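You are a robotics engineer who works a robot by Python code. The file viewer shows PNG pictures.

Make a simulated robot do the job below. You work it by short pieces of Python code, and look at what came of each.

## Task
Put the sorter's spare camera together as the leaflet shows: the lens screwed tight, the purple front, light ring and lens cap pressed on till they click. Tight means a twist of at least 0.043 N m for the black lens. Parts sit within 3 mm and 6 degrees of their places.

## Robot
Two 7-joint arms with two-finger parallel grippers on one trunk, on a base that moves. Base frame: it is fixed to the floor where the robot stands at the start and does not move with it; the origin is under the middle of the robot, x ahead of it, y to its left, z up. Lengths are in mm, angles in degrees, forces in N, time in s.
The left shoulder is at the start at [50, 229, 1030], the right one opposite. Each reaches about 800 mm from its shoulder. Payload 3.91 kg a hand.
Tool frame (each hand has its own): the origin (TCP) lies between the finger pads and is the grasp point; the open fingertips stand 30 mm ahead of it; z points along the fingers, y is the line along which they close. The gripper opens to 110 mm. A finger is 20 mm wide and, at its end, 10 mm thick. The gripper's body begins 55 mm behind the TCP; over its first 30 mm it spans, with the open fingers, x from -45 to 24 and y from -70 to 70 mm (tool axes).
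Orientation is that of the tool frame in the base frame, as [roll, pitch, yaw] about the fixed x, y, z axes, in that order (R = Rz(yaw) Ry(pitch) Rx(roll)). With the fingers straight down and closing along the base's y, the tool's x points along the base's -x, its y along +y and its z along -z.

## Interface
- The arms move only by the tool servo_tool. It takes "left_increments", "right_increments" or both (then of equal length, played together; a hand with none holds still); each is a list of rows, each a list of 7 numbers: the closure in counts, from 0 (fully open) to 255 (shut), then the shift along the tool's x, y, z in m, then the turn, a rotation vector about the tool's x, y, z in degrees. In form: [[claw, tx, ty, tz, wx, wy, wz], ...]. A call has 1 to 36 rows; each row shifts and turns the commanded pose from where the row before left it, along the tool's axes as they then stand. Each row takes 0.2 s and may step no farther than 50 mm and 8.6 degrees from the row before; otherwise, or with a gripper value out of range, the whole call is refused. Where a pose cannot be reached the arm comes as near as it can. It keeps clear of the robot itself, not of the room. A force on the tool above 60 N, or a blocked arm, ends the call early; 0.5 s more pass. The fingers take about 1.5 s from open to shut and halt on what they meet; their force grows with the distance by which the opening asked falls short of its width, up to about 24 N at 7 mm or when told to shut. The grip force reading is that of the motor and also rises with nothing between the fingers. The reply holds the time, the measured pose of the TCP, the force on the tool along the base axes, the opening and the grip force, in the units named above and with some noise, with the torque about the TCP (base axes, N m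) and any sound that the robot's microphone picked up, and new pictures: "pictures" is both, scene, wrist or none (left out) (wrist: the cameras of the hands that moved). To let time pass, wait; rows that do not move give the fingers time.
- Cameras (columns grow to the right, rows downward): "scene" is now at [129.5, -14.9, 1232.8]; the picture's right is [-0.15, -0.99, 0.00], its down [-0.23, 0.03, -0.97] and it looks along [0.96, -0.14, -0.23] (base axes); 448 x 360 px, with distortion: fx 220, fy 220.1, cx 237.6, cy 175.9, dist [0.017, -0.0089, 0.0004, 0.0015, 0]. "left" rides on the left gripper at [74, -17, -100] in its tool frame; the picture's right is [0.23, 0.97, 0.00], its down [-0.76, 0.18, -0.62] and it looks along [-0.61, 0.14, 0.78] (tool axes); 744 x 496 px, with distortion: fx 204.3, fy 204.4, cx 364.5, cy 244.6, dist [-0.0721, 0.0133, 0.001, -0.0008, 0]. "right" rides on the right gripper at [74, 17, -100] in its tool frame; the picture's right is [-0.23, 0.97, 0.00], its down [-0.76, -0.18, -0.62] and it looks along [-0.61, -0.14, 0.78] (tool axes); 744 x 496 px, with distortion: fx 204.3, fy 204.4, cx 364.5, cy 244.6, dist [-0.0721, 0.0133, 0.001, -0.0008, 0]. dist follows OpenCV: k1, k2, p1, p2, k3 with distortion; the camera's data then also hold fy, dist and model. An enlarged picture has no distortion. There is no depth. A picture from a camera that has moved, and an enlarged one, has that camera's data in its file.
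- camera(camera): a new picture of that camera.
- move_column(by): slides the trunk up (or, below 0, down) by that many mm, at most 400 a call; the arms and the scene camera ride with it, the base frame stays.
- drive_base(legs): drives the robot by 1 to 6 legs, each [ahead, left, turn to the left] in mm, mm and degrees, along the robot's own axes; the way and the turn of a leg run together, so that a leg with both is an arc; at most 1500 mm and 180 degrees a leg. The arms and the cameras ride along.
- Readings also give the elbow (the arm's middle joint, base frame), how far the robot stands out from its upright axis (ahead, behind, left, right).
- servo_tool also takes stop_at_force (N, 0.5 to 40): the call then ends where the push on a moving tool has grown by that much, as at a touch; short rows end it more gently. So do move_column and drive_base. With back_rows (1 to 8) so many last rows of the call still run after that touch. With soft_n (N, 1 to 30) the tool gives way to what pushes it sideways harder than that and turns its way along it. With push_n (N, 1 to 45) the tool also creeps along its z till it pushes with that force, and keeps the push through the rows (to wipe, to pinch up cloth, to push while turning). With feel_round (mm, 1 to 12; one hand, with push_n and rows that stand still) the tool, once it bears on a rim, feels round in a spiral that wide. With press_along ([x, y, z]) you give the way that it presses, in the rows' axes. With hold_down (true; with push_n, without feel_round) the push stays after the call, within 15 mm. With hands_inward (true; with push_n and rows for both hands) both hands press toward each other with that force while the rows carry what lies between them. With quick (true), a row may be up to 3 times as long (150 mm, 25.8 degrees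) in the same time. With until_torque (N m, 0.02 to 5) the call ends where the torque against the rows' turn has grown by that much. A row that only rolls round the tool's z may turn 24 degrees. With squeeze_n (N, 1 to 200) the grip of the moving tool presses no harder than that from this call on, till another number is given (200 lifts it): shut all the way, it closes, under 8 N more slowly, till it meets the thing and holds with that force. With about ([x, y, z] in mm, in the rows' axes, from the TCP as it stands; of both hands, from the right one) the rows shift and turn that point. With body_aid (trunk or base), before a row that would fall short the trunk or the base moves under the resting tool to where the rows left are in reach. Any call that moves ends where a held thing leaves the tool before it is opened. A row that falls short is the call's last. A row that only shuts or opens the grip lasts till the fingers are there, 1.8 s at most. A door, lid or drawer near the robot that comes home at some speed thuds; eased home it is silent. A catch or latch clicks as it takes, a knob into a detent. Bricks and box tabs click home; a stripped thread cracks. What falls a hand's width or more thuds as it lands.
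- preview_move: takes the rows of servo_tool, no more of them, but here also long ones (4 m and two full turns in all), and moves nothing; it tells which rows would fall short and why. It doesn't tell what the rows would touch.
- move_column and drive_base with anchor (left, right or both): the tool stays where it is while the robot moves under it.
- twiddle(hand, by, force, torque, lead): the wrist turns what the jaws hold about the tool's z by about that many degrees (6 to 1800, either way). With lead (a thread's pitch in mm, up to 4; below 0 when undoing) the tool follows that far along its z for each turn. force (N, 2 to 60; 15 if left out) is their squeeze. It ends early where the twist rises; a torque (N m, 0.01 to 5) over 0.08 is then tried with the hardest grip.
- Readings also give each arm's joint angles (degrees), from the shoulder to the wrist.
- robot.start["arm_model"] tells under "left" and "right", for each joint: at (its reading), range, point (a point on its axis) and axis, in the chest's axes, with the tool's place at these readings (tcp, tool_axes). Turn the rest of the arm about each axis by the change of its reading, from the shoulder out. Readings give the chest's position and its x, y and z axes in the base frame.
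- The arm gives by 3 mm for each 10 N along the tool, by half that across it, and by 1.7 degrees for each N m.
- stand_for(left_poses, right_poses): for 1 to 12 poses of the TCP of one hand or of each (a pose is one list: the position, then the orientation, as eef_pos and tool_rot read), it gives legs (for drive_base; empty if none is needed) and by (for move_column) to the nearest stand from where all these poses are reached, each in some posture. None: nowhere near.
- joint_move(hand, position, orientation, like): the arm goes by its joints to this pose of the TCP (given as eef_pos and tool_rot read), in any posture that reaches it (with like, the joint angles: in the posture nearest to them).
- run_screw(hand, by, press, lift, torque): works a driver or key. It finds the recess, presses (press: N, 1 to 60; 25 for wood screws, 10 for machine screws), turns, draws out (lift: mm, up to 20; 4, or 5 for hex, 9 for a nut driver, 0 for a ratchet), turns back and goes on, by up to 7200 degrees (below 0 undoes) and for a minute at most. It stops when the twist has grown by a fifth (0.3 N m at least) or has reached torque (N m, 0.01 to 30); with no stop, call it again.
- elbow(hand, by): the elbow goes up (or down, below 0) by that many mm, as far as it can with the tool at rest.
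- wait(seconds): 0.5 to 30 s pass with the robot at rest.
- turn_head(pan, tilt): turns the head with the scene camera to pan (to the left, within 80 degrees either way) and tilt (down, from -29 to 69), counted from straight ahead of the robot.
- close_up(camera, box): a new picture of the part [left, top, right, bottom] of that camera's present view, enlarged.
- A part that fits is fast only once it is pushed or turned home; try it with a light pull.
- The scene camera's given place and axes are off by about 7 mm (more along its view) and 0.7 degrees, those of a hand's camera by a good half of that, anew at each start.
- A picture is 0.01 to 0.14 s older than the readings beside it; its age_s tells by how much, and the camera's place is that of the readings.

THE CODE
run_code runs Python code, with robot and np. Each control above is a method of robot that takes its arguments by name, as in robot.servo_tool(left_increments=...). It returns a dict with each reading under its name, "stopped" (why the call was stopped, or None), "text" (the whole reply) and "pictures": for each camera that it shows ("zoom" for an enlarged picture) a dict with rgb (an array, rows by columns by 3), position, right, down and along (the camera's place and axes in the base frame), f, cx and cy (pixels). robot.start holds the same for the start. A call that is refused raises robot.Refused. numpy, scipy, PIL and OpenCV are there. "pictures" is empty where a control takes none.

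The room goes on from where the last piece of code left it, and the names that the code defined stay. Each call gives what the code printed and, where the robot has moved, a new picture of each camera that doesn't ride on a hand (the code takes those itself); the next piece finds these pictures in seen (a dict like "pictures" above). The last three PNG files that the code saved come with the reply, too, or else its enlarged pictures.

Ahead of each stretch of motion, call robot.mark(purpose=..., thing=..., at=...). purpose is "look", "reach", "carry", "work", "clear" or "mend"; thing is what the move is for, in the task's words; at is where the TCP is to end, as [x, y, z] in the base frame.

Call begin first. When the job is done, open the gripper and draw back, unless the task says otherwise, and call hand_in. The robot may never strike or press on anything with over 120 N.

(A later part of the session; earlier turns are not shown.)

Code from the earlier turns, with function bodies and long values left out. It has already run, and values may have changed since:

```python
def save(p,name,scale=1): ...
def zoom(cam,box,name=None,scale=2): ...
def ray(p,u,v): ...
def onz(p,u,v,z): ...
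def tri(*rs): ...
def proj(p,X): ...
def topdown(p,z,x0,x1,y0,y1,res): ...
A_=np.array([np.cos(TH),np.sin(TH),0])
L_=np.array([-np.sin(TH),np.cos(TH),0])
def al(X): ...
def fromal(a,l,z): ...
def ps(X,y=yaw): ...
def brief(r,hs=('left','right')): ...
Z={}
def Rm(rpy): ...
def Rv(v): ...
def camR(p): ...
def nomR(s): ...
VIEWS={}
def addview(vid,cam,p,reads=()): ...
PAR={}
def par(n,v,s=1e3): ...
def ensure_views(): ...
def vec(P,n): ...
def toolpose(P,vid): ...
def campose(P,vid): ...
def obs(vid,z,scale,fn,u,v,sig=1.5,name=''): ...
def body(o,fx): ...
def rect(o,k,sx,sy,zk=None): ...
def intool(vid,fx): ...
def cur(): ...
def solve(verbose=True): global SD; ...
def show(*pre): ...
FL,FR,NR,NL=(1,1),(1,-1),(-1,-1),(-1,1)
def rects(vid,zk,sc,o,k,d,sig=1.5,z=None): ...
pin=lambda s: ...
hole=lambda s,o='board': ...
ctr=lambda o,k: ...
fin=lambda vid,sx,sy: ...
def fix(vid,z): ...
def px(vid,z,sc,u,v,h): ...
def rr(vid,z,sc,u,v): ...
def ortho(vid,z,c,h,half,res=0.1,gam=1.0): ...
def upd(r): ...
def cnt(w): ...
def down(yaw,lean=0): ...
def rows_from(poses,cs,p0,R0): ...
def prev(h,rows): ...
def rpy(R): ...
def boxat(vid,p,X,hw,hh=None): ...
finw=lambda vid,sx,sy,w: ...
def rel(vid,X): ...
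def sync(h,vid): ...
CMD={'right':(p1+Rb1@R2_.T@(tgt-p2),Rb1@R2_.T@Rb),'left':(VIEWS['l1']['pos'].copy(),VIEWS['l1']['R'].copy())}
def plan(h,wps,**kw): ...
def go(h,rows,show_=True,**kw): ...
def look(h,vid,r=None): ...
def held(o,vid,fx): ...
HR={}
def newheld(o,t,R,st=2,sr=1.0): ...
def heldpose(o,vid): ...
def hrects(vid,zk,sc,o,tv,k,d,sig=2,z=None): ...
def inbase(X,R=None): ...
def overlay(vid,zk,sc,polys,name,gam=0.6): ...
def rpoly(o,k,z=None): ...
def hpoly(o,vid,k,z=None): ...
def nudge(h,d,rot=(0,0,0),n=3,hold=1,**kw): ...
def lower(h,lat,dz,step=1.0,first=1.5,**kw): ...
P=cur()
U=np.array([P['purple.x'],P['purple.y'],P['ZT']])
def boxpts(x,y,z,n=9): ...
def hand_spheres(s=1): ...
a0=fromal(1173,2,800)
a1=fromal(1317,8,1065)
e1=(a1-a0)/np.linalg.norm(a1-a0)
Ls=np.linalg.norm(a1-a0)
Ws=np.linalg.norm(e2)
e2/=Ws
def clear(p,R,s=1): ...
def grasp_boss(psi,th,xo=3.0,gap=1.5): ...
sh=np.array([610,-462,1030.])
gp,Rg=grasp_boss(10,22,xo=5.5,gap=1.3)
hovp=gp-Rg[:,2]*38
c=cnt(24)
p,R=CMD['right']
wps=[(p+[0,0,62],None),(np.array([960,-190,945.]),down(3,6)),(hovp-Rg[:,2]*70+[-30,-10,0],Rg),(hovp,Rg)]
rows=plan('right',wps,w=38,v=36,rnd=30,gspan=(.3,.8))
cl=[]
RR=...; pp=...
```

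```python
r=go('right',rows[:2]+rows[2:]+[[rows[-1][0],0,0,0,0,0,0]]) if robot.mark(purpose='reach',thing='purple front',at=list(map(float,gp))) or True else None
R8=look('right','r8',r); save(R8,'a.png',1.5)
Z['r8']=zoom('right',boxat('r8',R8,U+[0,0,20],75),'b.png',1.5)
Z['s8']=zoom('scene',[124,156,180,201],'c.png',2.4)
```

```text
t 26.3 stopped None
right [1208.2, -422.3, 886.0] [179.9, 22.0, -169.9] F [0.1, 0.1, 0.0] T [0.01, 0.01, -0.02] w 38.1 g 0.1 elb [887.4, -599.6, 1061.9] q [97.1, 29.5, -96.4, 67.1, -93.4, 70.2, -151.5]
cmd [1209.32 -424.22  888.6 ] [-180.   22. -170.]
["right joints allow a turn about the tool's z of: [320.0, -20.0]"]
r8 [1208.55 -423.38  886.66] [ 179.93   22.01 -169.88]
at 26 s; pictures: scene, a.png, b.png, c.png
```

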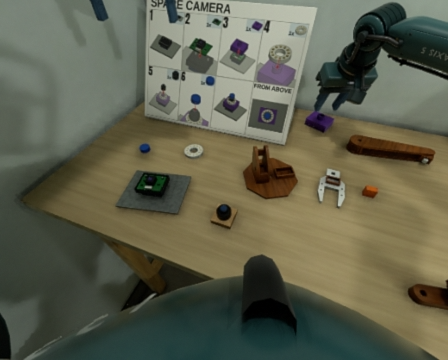

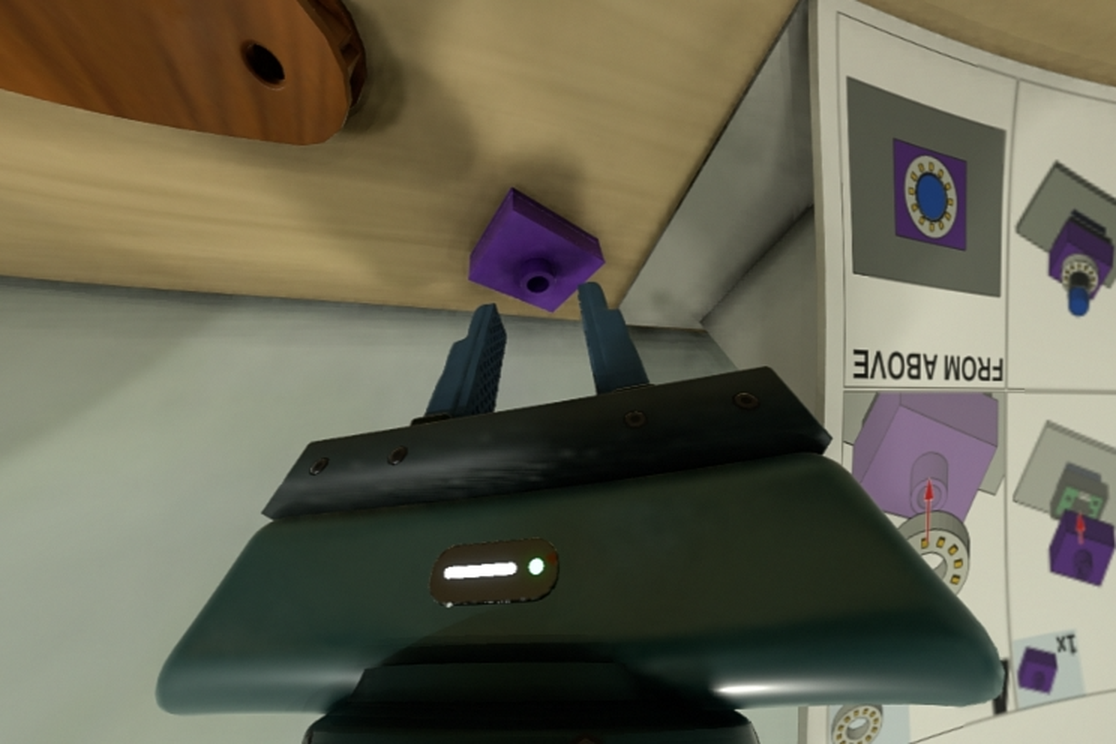

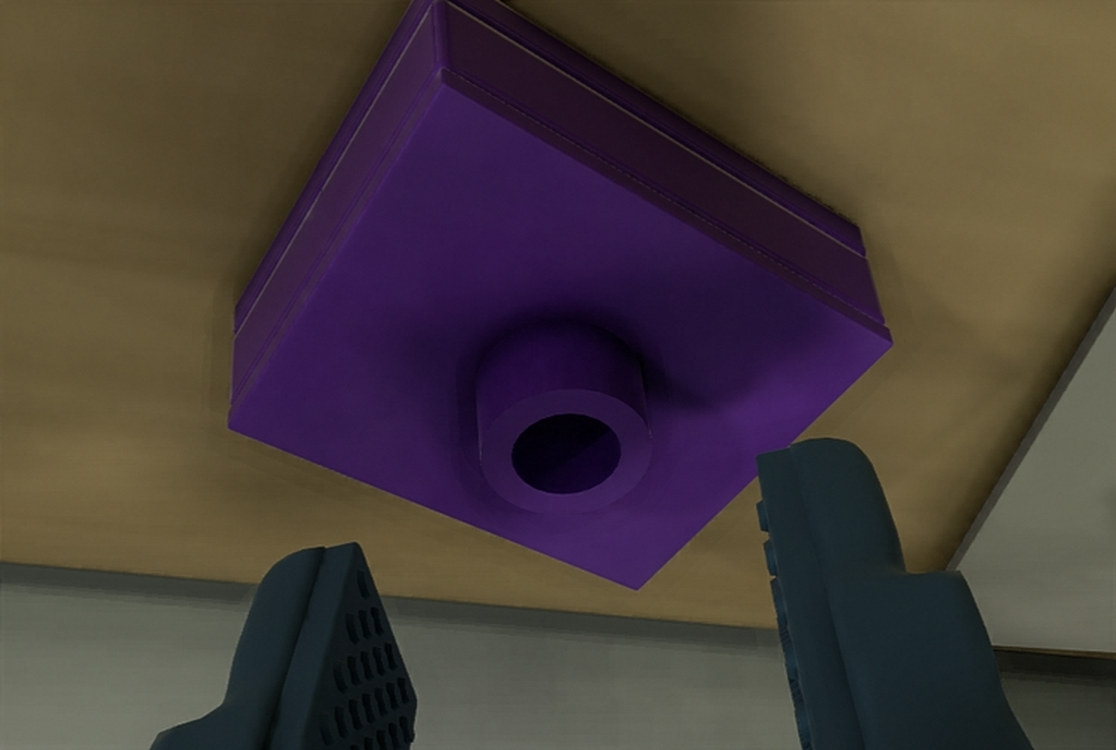

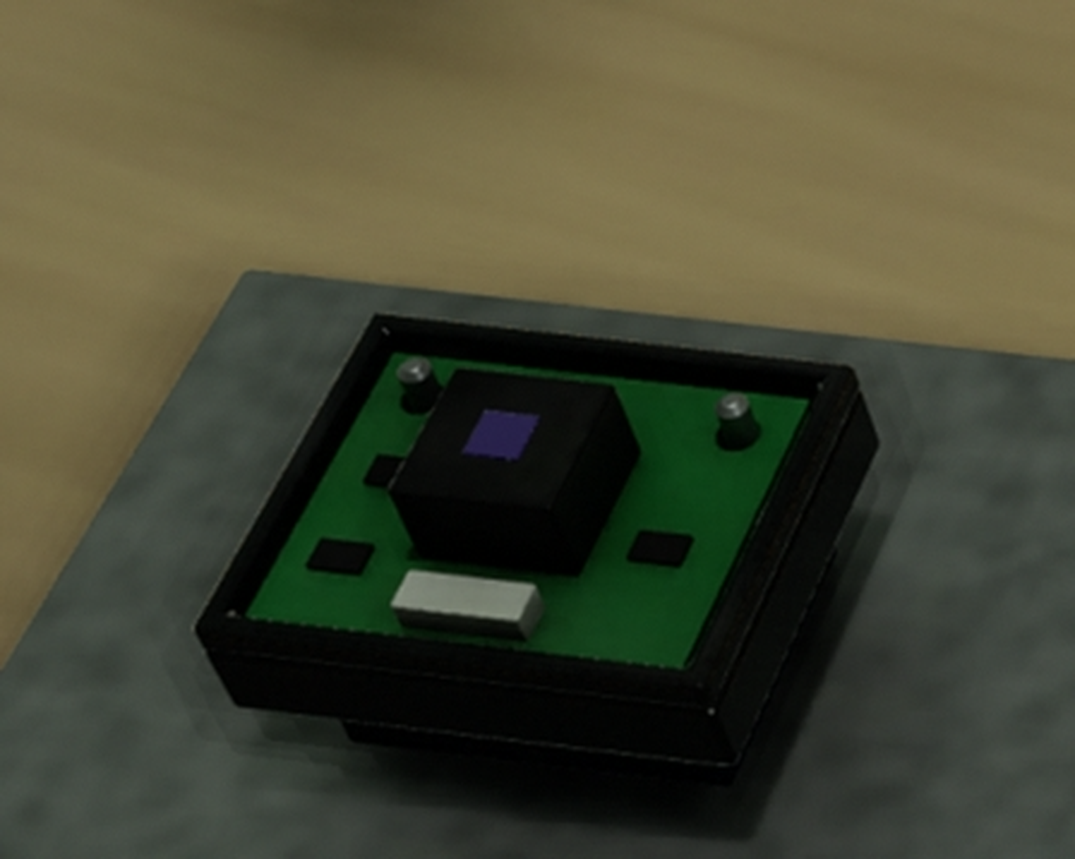

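```python
rects('r8','r8',1.5,'purple','lid',{NR:(443,81),NL:(893,344),FL:(638,590),FR:(227,428)},2)
obs('r8',Z['r8'],1.5,ctr('purple','boss.z'),566,454,3,'boss')
obs('r8',Z['r8'],1.5,finw('r8',1,-1,38.1),358,542,3,'fin');obs('r8',Z['r8'],1.5,finw('r8',-1,-1,38.1),417,705,4,'fin');obs('r8',Z['r8'],1.5,finw('r8',1,1,38.1),756,455,3,'fin')
obs('s5',Z['s8'],2.4,pin(1),413,368,3,'pin'); rects('s5','s8',2.4,'base','tray',{FL:(375,314)},3); rects('s5','s8',2.4,'base','rim',{FL:(385,330)},3)
solve(); show('right','ZT','base','purple','lid','boss','r8')
P=cur(); U=np.array([P['purple.x'],P['purple.y'],P['ZT']]); gp,Rg=grasp_boss(10,22,xo=5.5,gap=1.5)
print(gp,toolpose(P,'r8')[0]-CMD['right'][0],rel('r8',U+[0,0,28]))
Z['s8b']=zoom('scene',[275,30,385,140],'a.png',2.4)
```

```text
rms 0.6607119721381466 []
right.t0=1.83(0.21)  right.r0=-0.28(0.07)  right.t1=4.47(0.31)  right.r1=0.53(0.06)  right.t2=-0.75(0.48)  right.r2=0.17(0.05)
ZT=799.65(0.58)
base.x=950.30(0.37)  base.y=-31.02(0.26)  base.yaw=-3.54(0.09)
purple.x=1228.82(0.63)  purple.y=-420.67(0.30)  purple.yaw=-37.34(0.13)
lid.dx=51.36(0.23)  lid.dy=61.54(0.20)  lid.z=20.84(0.34)
boss.z=32.24(0.38)
r8.t0=0.29(0.35)  r8.r0=0.00(0.04)  r8.t1=0.06(0.28)  r8.r1=-0.00(0.04)  r8.t2=0.10(0.33)  r8.r2=-0.00(0.04)
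[1222.78 -421.74  853.56] [-0.48  0.89 -1.84] [ 3.49 -0.99 62.34]
at 26 s; pictures: a.png
```

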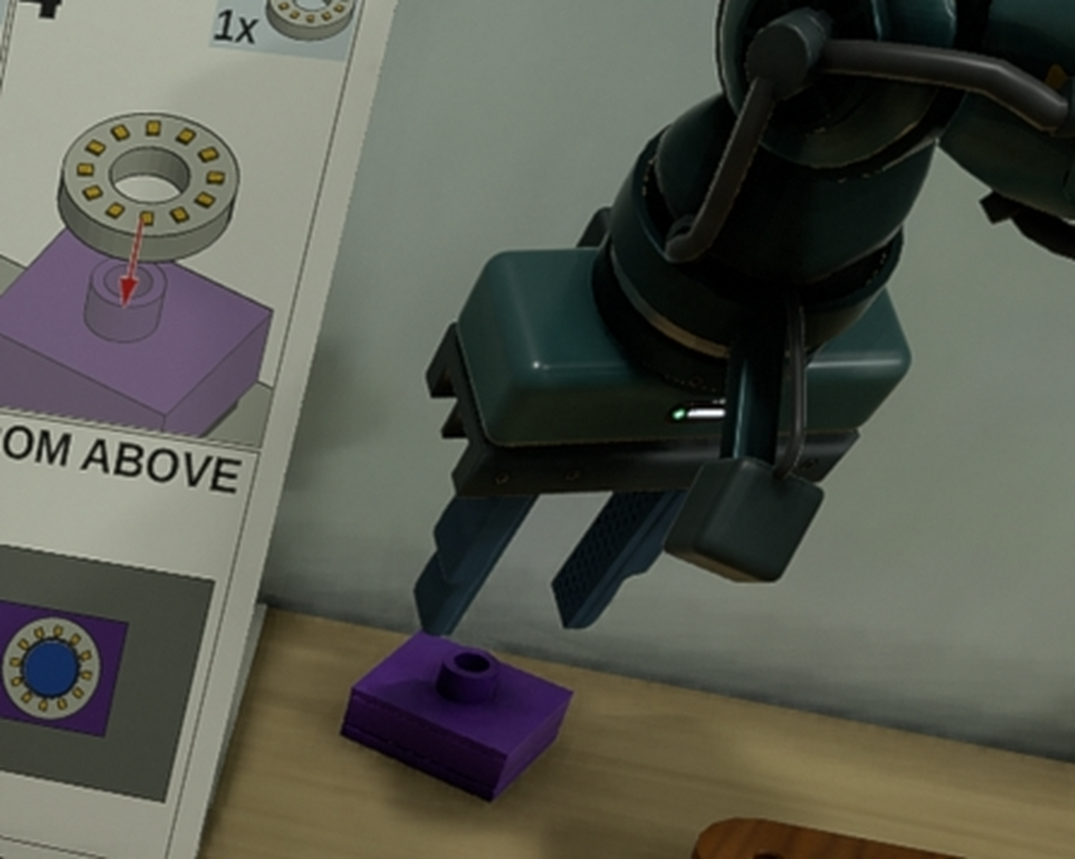

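```python
r=go('right',plan('right',[(gp+[0.2,-0.4,0.3],Rg)],w=30,n=6),stop_at_force=4)
R9=look('right','r9',r); print(gp,rel('r9',U+[0,0,28]))
Z['r9']=zoom('right',boxat('r9',R9,U+[0,0,15],95),'b.png',1.5)
Z['s9']=zoom('scene',[299,100,344,136],'a.png',2)
```

```text
t 28.3 stopped None
right [1223.7, -420.9, 854.2] [179.8, 22.0, -169.9] F [0.1, -1.3, 0.1] T [-0.01, -0.02, -0.01] w 29.6 g 0.2 elb [894.3, -585.5, 1044.7] q [93.6, 26.7, -96.8, 61.8, -94.2, 67.0, -153.6]
cmd [1222.98 -422.14  853.86] [-180.   22. -170.]
["right joints allow a turn about the tool's z of: [320.0, -10.0]"]
r9 [1223.55 -420.42  854.43] [ 179.88   21.94 -169.9 ]
[1222.78 -421.74  853.56] [ 5.23 -1.23 26.76]
at 28 s; pictures: scene, b.png, a.png
```

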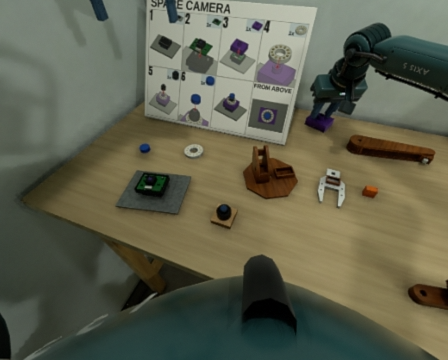

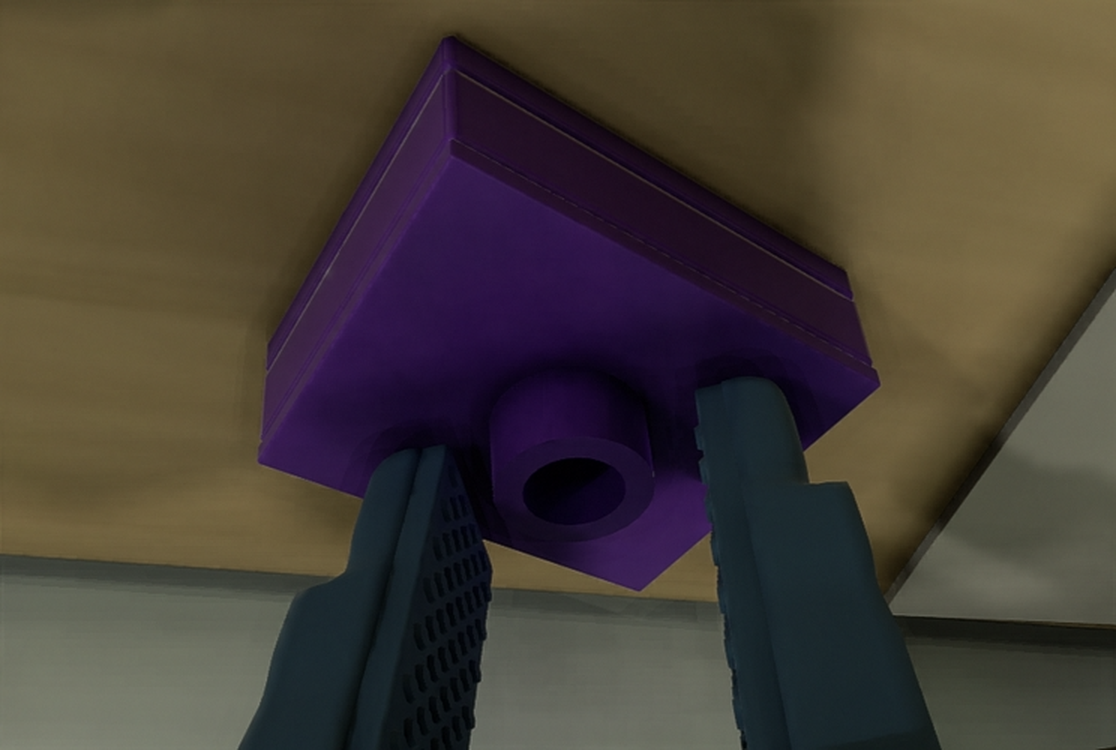

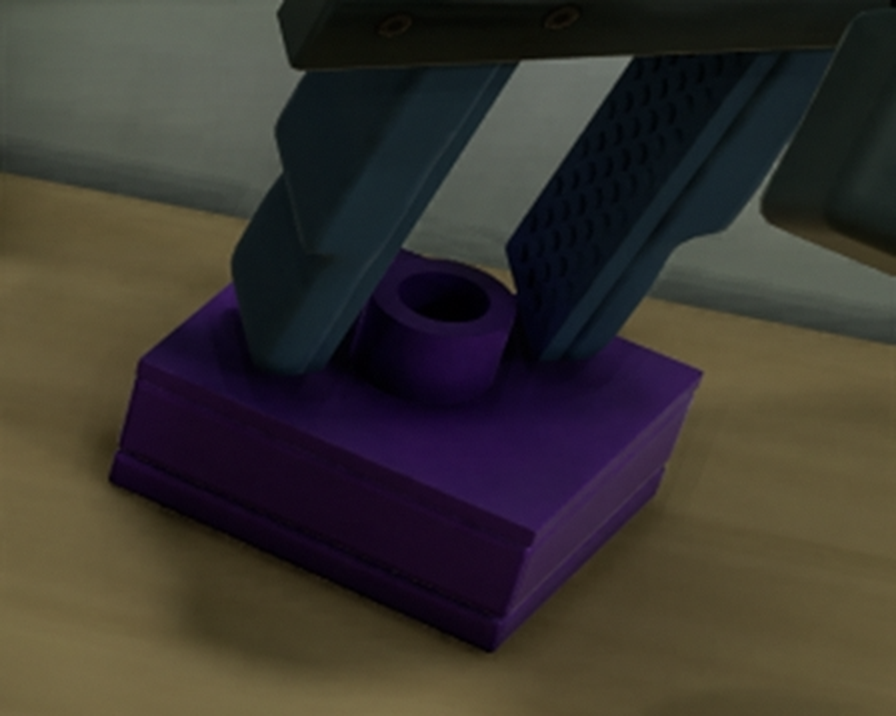

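```python
rects('r9','r9',1.5,'purple','lid',{NR:(452,153),NL:(880,385),FL:(640,591),FR:(257,461)},2)
obs('r9',Z['r9'],1.5,ctr('purple','boss.z'),574,492,3,'boss')
solve(); P=cur(); U=np.array([P['purple.x'],P['purple.y'],P['ZT']]); gp,Rg=grasp_boss(10,22,xo=5.0,gap=1.3)
d=gp-toolpose(P,'r9')[0]; print(d,rel('r9',U+[0,0,28]))
d=np.clip(d*0.8,-1.5,1.5)
rows=plan('right',[(CMD['right'][0]+d,Rg)],n=2)+[[255,0,0,0,0,0,0]]*3
r=go('right',rows,squeeze_n=200)
R10=look('right','r10',r)
Z['r10']=zoom('right',boxat('r10',R10,U+[0,0,15],95),'b.png',1.5)
Z['s10']=zoom('scene',[299,100,344,136],'a.png',2)
```

```text
rms 0.650633753819978 []
[-1.05 -1.05 -0.97] [ 4.98 -0.91 26.77]
t 29.6 stopped None
right [1222.3, -422.5, 853.0] [179.8, 22.0, -169.9] F [-0.3, -0.7, -1.0] T [0.03, 0.0, 0.0] w 18.9 g 23.8 elb [893.7, -588.4, 1045.3] q [93.5, 27.1, -96.9, 62.2, -94.2, 66.8, -153.6]
cmd [1222.13 -422.98  853.08] [-180.   22. -170.]
["right joints allow a turn about the tool's z of: [320.0, -10.0]"]
r10 [1222.46 -422.7   853.26] [ 179.85   21.97 -169.86]
at 30 s; pictures: scene, b.png, a.png
```

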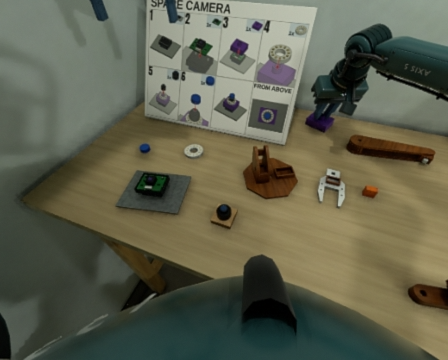

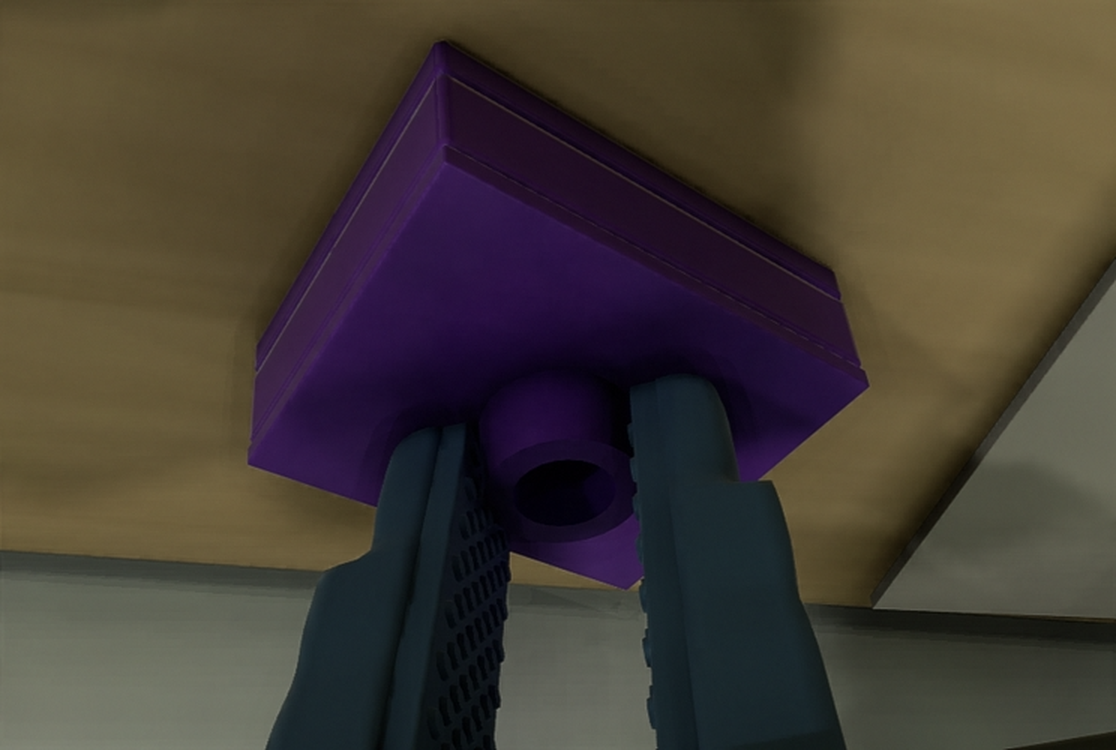

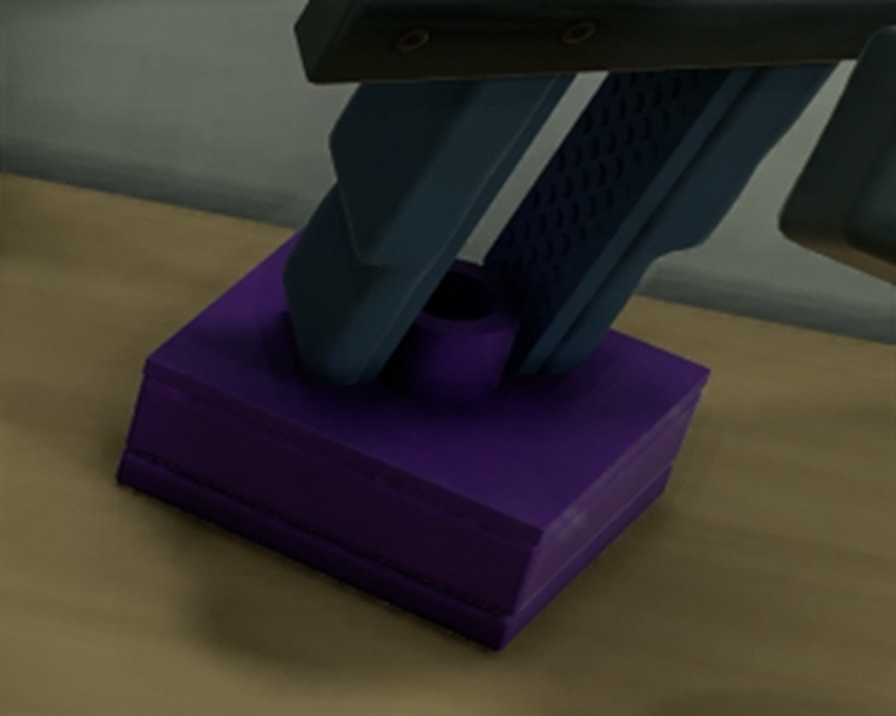

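```python
p10,R10t=toolpose(cur(),'r10')
Rl=Rv([0,0,P['purple.yaw']]); t=R10t.T@(U-p10); t[1]=0
newheld('hp',t,R10t.T@Rl,st=1.5,sr=1.0); print(t)
C=np.array([P['base.x'],P['base.y'],P['ZT']])
def tool_for(o,X,Ro):
    P=cur(); Rh=Rv(vec(P,o+'.r'))@HR[o]; R=Ro@Rh.T; return np.array(X,float)-R@vec(P,o+'.t'),R
Rbase=Rv([0,0,P['base.yaw']])
wps=[(CMD['right'][0]+[-32,-8,85],None),tool_for('hp',[1050,-345,912],Rv([0,0,-28])),tool_for('hp',[952,-140,905],Rv([0,0,-10])),tool_for('hp',C+[0,-10,75],Rbase),tool_for('hp',C+[0,0,51],Rbase)]
rows=plan('right',wps,v=32,rnd=30); print(len(rows)); prev('right',rows)
pp,RR=CMD['right']; cl=[]
for x in rows: pp=pp+RR@np.array(x[1:4])*1000; RR=RR@Rv(x[4:7]); cl.append((np.round(pp+RR@t).tolist(),clear(pp,RR)[:2]))
print(cl)
robot.mark(purpose='carry',thing='purple front',at=list(map(float,tool_for('hp',C+[0,0,27],Rbase)[0])))
r=go('right',rows+[[255,0,0,0,0,0,0]]*2)
R11=look('right','r11',r); save(R11,'a.png',1.5)
Z['r11']=zoom('right',boxat('r11',R11,C+[0,0,45],110),'b.png',1.5)
Z['s11']=zoom('scene',[112,150,190,212],'c.png',2.4)
```

```text
[13.82  0.   52.19]
22
every row is in reach
[([1226.0, -423.0, 808.0], (16.0, 25.0)), ([1218.0, -424.0, 828.0], (16.0, 32.0)), ([1207.0, -427.0, 857.0], (21.0, 42.0)), ([1192.0, -426.0, 881.0], (40.0, 56.0)), ([1168.0, -413.0, 890.0], (64.0, 81.0)), ([1141.0, -397.0, 895.0], (88.0, 110.0)), ([1114.0, -382.0, 900.0], (111.0, 139.0)), ([1087.0, -366.0, 905.0], (133.0, 167.0)), ([1060.0, -350.0, 910.0], (152.0, 195.0)), ([1041.0, -326.0, 911.0], (159.0, 218.0)), ([1028.0, -298.0, 910.0], (163.0, 237.0)), ([1014.0, -269.0, 909.0], (171.0, 256.0)), ([1000.0, -240.0, 908.0], (185.0, 276.0)), ([986.0, -212.0, 907.0], (200.0, 295.0)), ([973.0, -183.0, 906.0], (216.0, 314.0)), ([959.0, -154.0, 905.0], (231.0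, 333.0)), ([952.0, -125.0, 900.0], (239.0, 347.0)), ([951.0, -95.0, 891.0], (241.0, 355.0)), ([951.0, -65.0, 882.0], (242.0, 363.0)), ([950.0, -43.0, 869.0], (240.0, 369.0)), ([950.0, -34.0, 856.0], (236.0, 371.0)), ([950.0, -31.0, 851.0], (234.0, 372.0))]
t 34.6 stopped None
right [945.7, -34.1, 905.3] [179.8, 22.0, -136.1] F [0.1, -0.1, -0.5] T [-0.02, 0.0, 0.02] w 18.9 g 23.7 elb [903.4, -385.5, 1103.3] q [104.2, -11.2, -93.4, 85.2, -93.3, 71.6, -125.3]
cmd [945.53 -35.75 904.26] [ 179.85   21.97 -136.04]
["right joints allow a turn about the tool's z of: [300.0, -40.0]"]
r11 [946.16 -34.96 905.54] [ 179.88   21.95 -136.05]
at 35 s; pictures: scene, a.png, b.png, c.png
```

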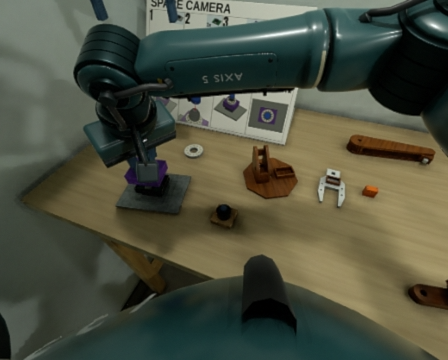

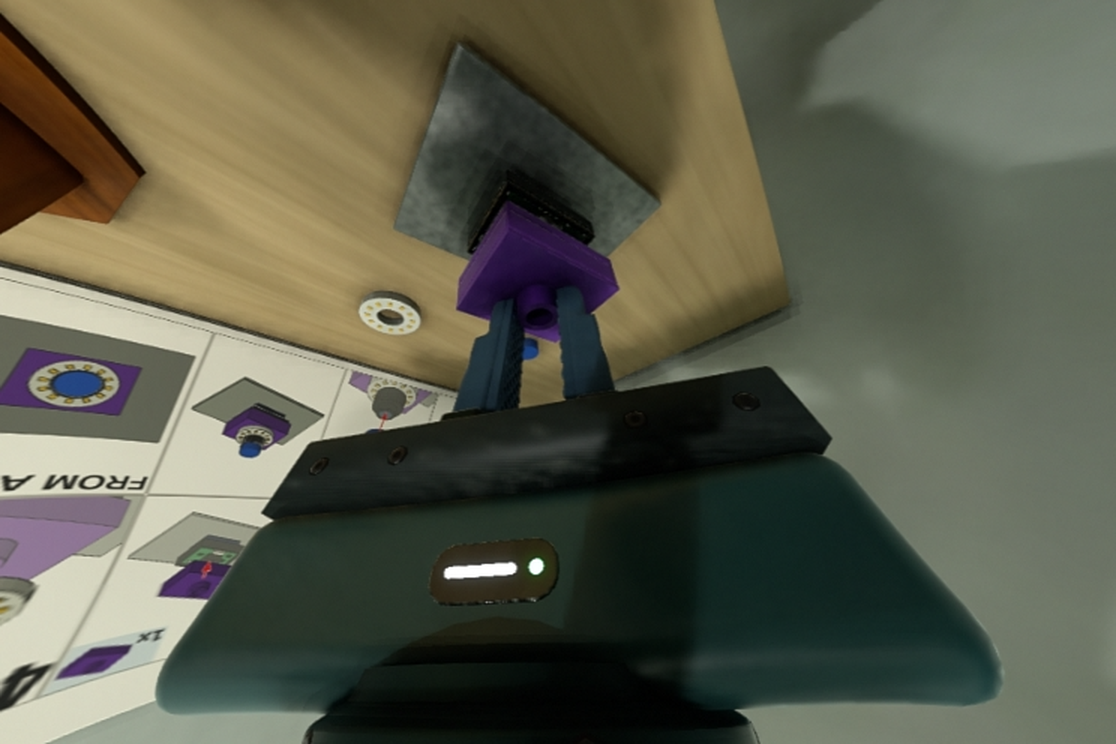

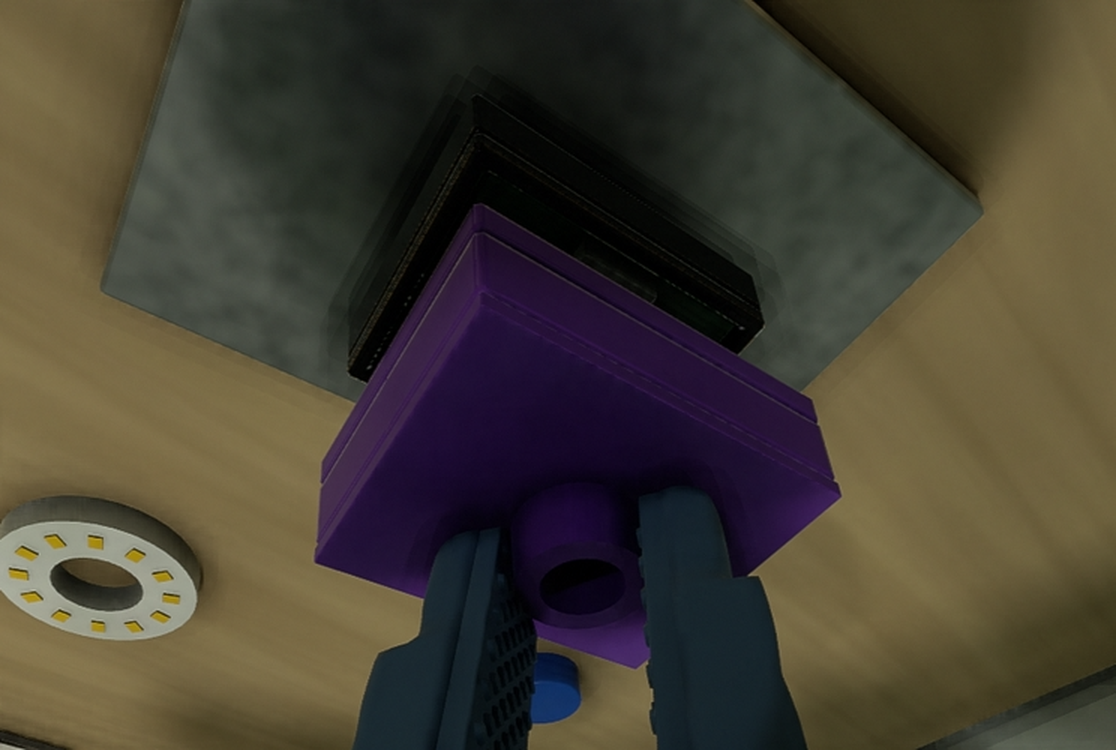

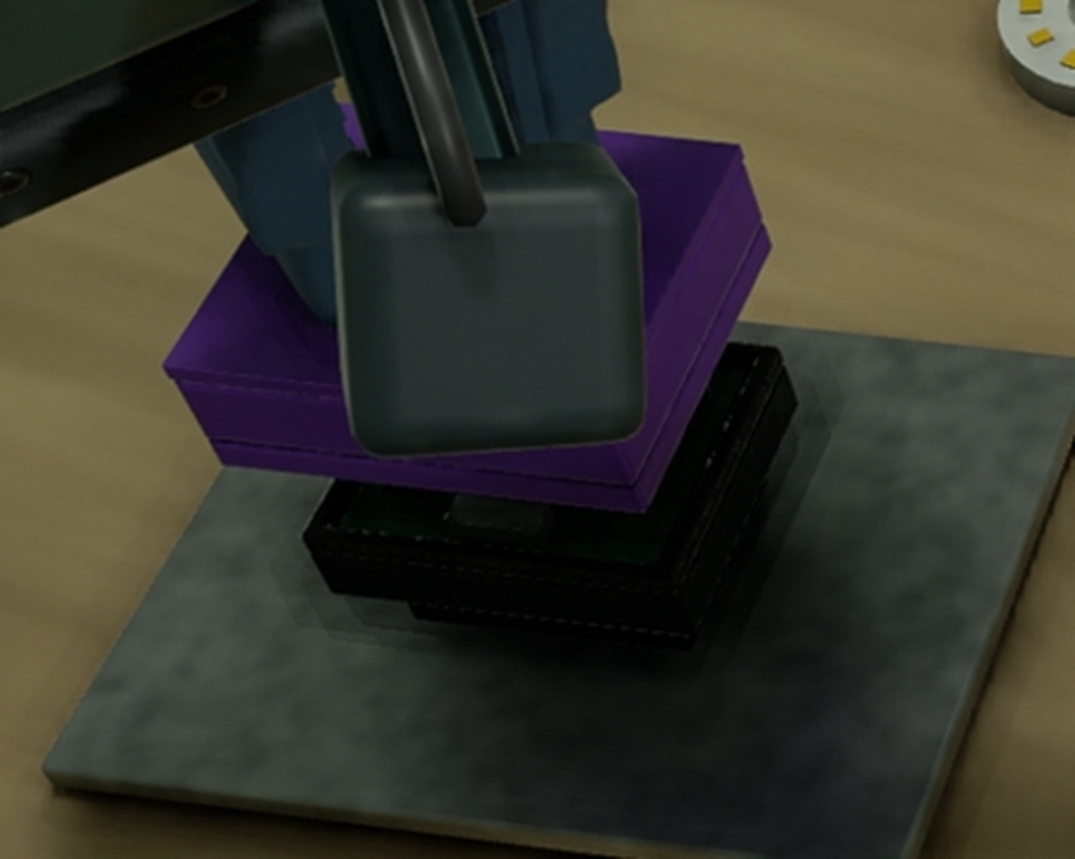

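```python
L11=look('left','l11')
Z['l11']=zoom('left',[320,0,455,90],'a.png',1.5)
Z['r11b']=zoom('right',[250,20,450,180],'b.png',1.5)
```

```text
l11 [1100.49  -25.77 1104.24] [-179.98    0.04  179.59]
at 35 s; pictures: a.png, b.png
```

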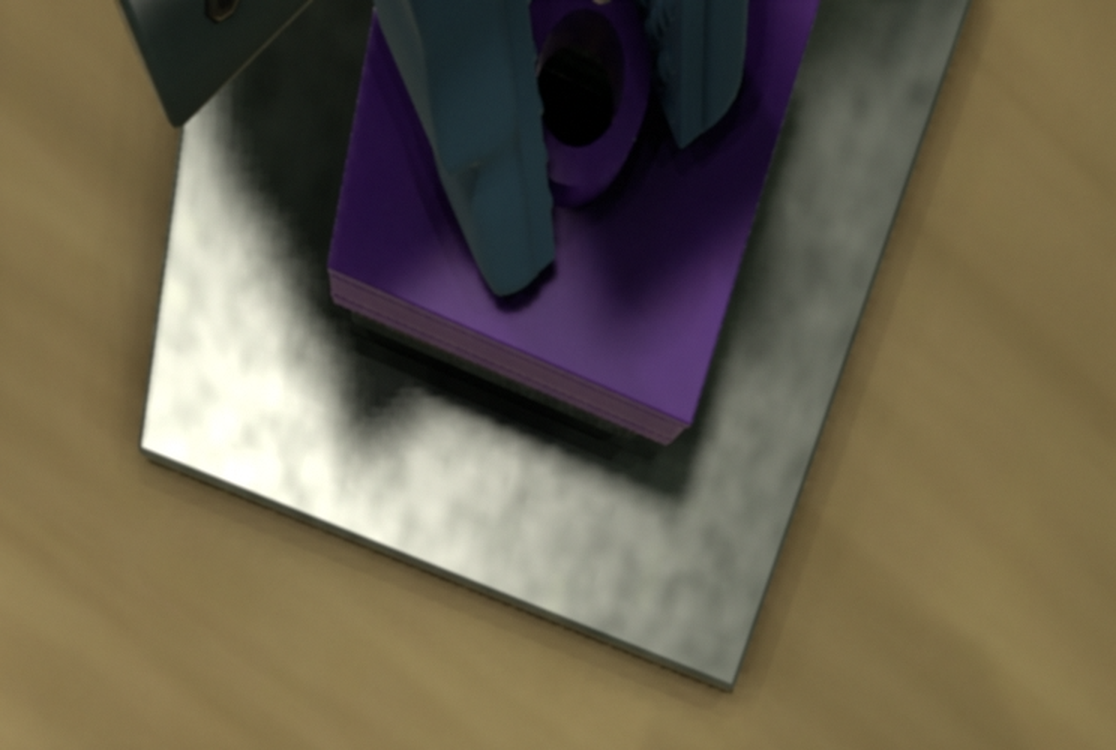

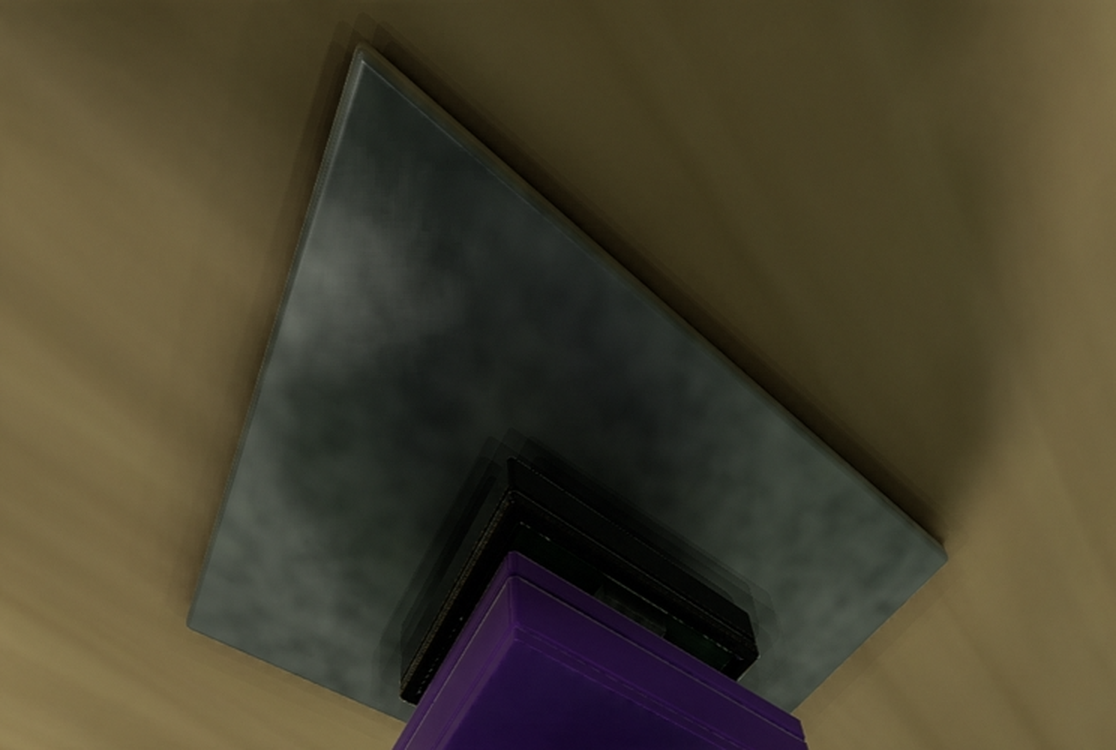

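```python
del VIEWS['l11']
for i in range(3): PAR.pop(f'l11.t{i}'); PAR.pop(f'l11.r{i}')
hrects('l1','l11',1.5,'hp','r11','lid',{FR:(328,267),FL:(691,423)},2)
hrects('s5','s11',2.4,'hp','r11','lid',{NL:(163,365),FR:(740,144)},2)
hrects('r11','r11',1.5,'hp','r11','lid',{NL:(842,495),FR:(314,561),FL:(637,668)},2)
hrects('r11','r11',1.5,'hp','r11','lid',{NR:(482,303)},4)
obs('r11',Z['r11'],1.5,held('hp','r11',lambda P:(0,0,P['boss.z'])),582,586,3,'boss')
rects('r11','r11',1.5,'base','plate',{FR:(100,290),NL:(984,211)},3)
rects('r11','r11b',1.5,'base','plate',{NR:(362,57),FR:(187,627),NL:(948,559)},3)
rects('r11','r11',1.5,'base','tray',{FR:(347,373),NL:(765,327)},3)
rects('s5','s11',2.4,'base','tray',{NL:(302,538),FR:(780,347)},3)
rects('s5','s11',2.4,'base','plate',{NL:(41,768)},4)
obs('r11',Z['r11'],1.5,ctr('ring','ringt.z'),96,582,3,'ring')
solve(); show('scene','left','right','ZT','base','hp','r11','lid'); print(inbase(*heldpose('hp','r11')))
P=cur()
pl=[(rpoly('base','tray'),(255,0,0)),(hpoly('hp','r11','lid'),(0,255,255)),(hpoly('hp','r11','lid',0),(0,255,0)),(rpoly('base','plate'),(255,0,0))]
overlay('r11','r11',1.5,pl,'a.png'); overlay('s5','s11',2.4,pl,'b.png'); overlay('l1','l11',1.5,pl,'c.png')
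```

```text
rms 0.6529002843609019 []
scene.t0=-1.16(0.67)  scene.r0=-0.38(0.06)  scene.t1=-2.35(0.62)  scene.r1=0.39(0.07)  scene.t2=-3.98(0.63)  scene.r2=-0.12(0.05)
left.t0=0.52(0.28)  left.r0=0.10(0.11)  left.t1=0.97(0.40)  left.r1=0.15(0.07)  left.t2=4.88(0.53)  left.r2=0.00(0.07)
right.t0=1.81(0.19)  right.r0=-0.29(0.07)  right.t1=4.48(0.28)  right.r1=0.54(0.06)  right.t2=-0.87(0.40)  right.r2=0.17(0.05)
ZT=799.72(0.50)
base.x=950.28(0.32)  base.y=-30.95(0.24)  base.yaw=-3.52(0.08)
hp.t0=13.55(0.34)  hp.r0=-0.10(0.36)  hp.t1=0.04(0.21)  hp.r1=-0.08(0.49)  hp.t2=52.22(0.59)  hp.r2=-0.18(0.18)
r11.t0=-0.09(0.27)  r11.r0=-0.00(0.04)  r11.t1=-0.06(0.27)  r11.r1=-0.00(0.04)  r11.t2=0.14(0.30)  r11.r2=0.00(0.04)
lid.dx=51.36(0.17)  lid.dy=61.55(0.16)  lid.z=20.88(0.31)
(array([ 0.64,  0.91, 52.46]), array([ 0.05, -0.04,  0.18]))
at 35 s; pictures: a.png, b.png, c.png
```

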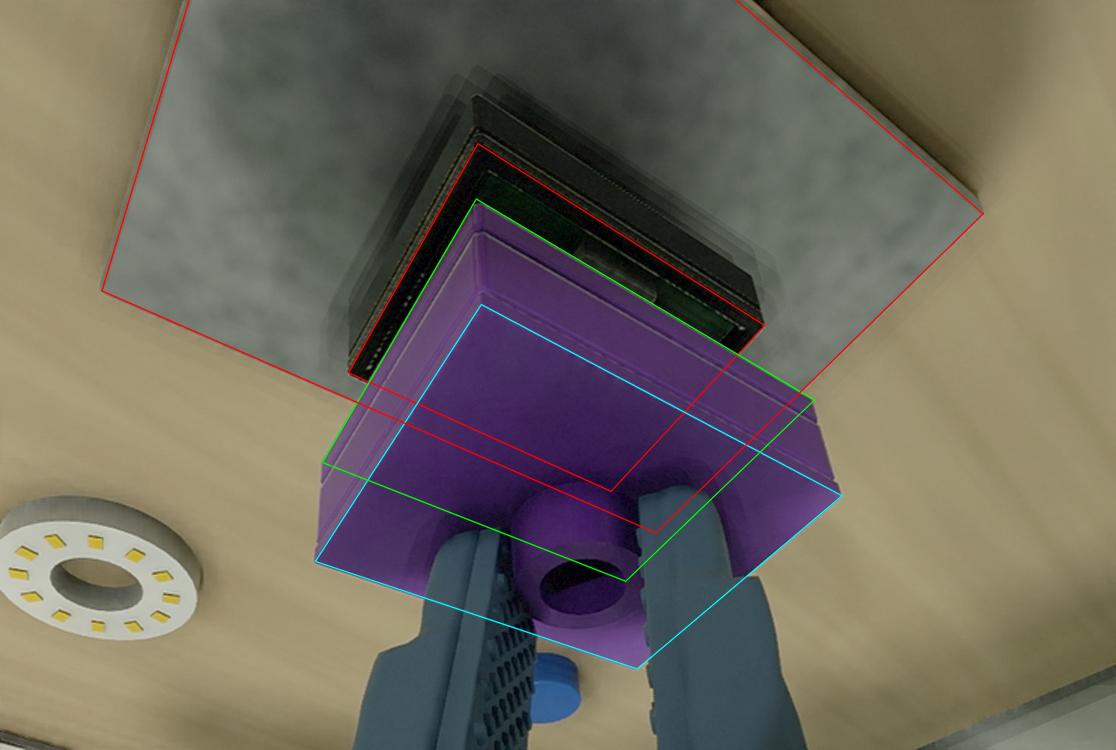

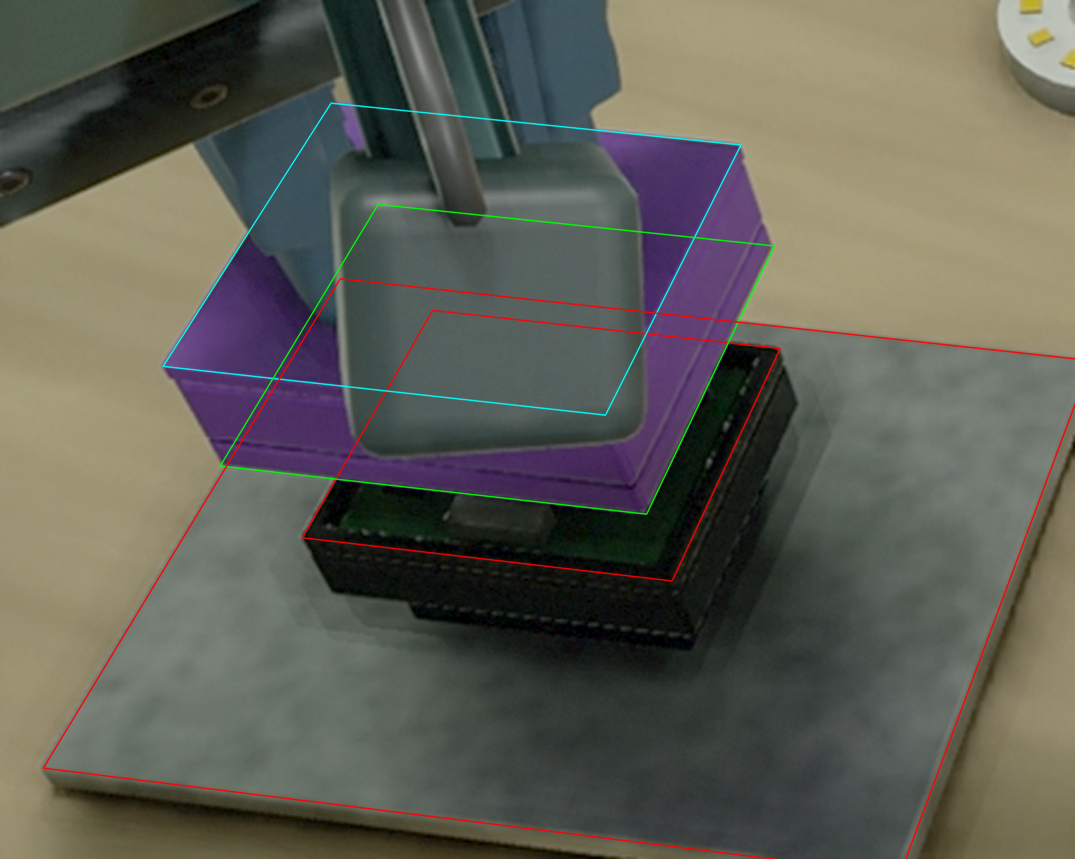

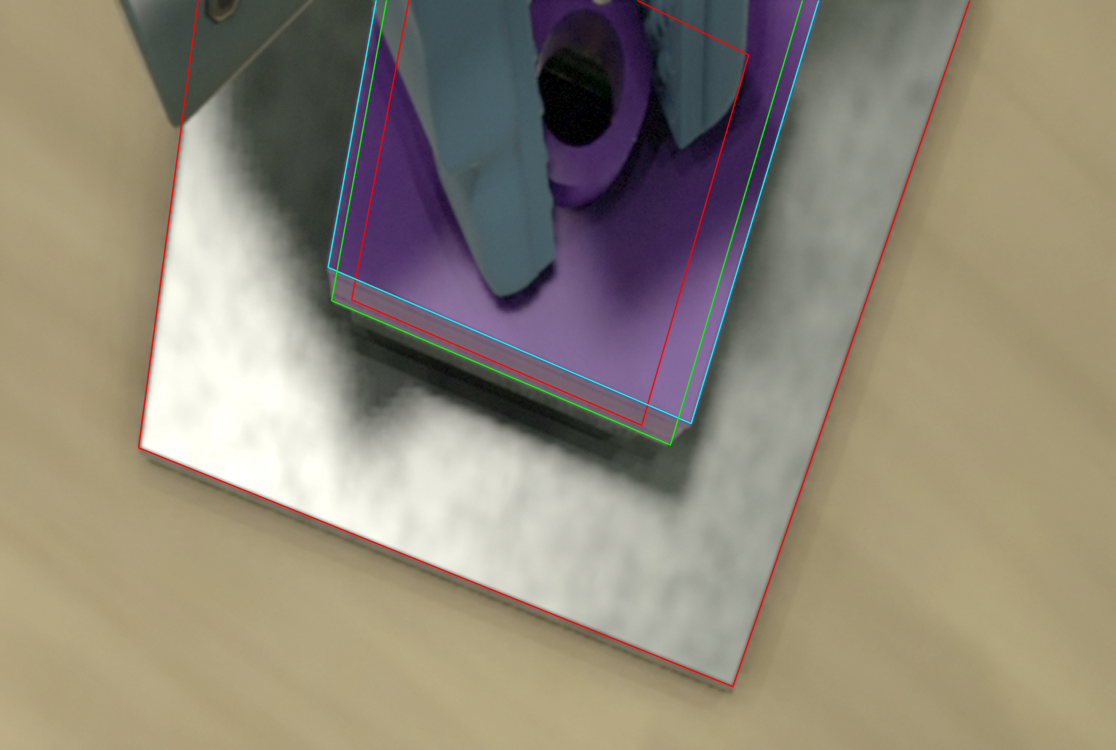

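```python
r=nudge('right',[-0.6,-0.9,-15.5],rot=(0,0,-0.15),n=4,hold=2)
R12=look('right','r12',r); print(inbase(*heldpose('hp','r12')))
Z['r12']=zoom('right',boxat('r12',R12,C+[0,0,38],110),'b.png',1.5)
Z['l12']=zoom('left',[320,0,455,90],'a.png',1.5)
Z['s12']=zoom('scene',[112,150,190,212],'c.png',2.4)
```

```text
t 36.0 stopped None
right [944.6, -37.3, 890.4] [179.9, 22.0, -136.1] F [-0.4, -0.7, -0.6] T [0.01, 0.0, -0.01] w 18.9 g 23.8 elb [905.4, -385.1, 1096.1] q [102.9, -11.1, -94.9, 86.2, -94.8, 70.4, -124.3]
cmd [944.87 -36.61 888.76] [ 179.85   21.97 -136.19]
["right joints allow a turn about the tool's z of: [300.0, -40.0]"]
r12 [944.88 -36.81 890.57] [ 179.92   22.08 -135.94]
(array([-0.33, -0.88, 37.37]), array([ 0.12, -0.16,  0.26]))
at 36 s; pictures: scene, b.png, a.png, c.png
```

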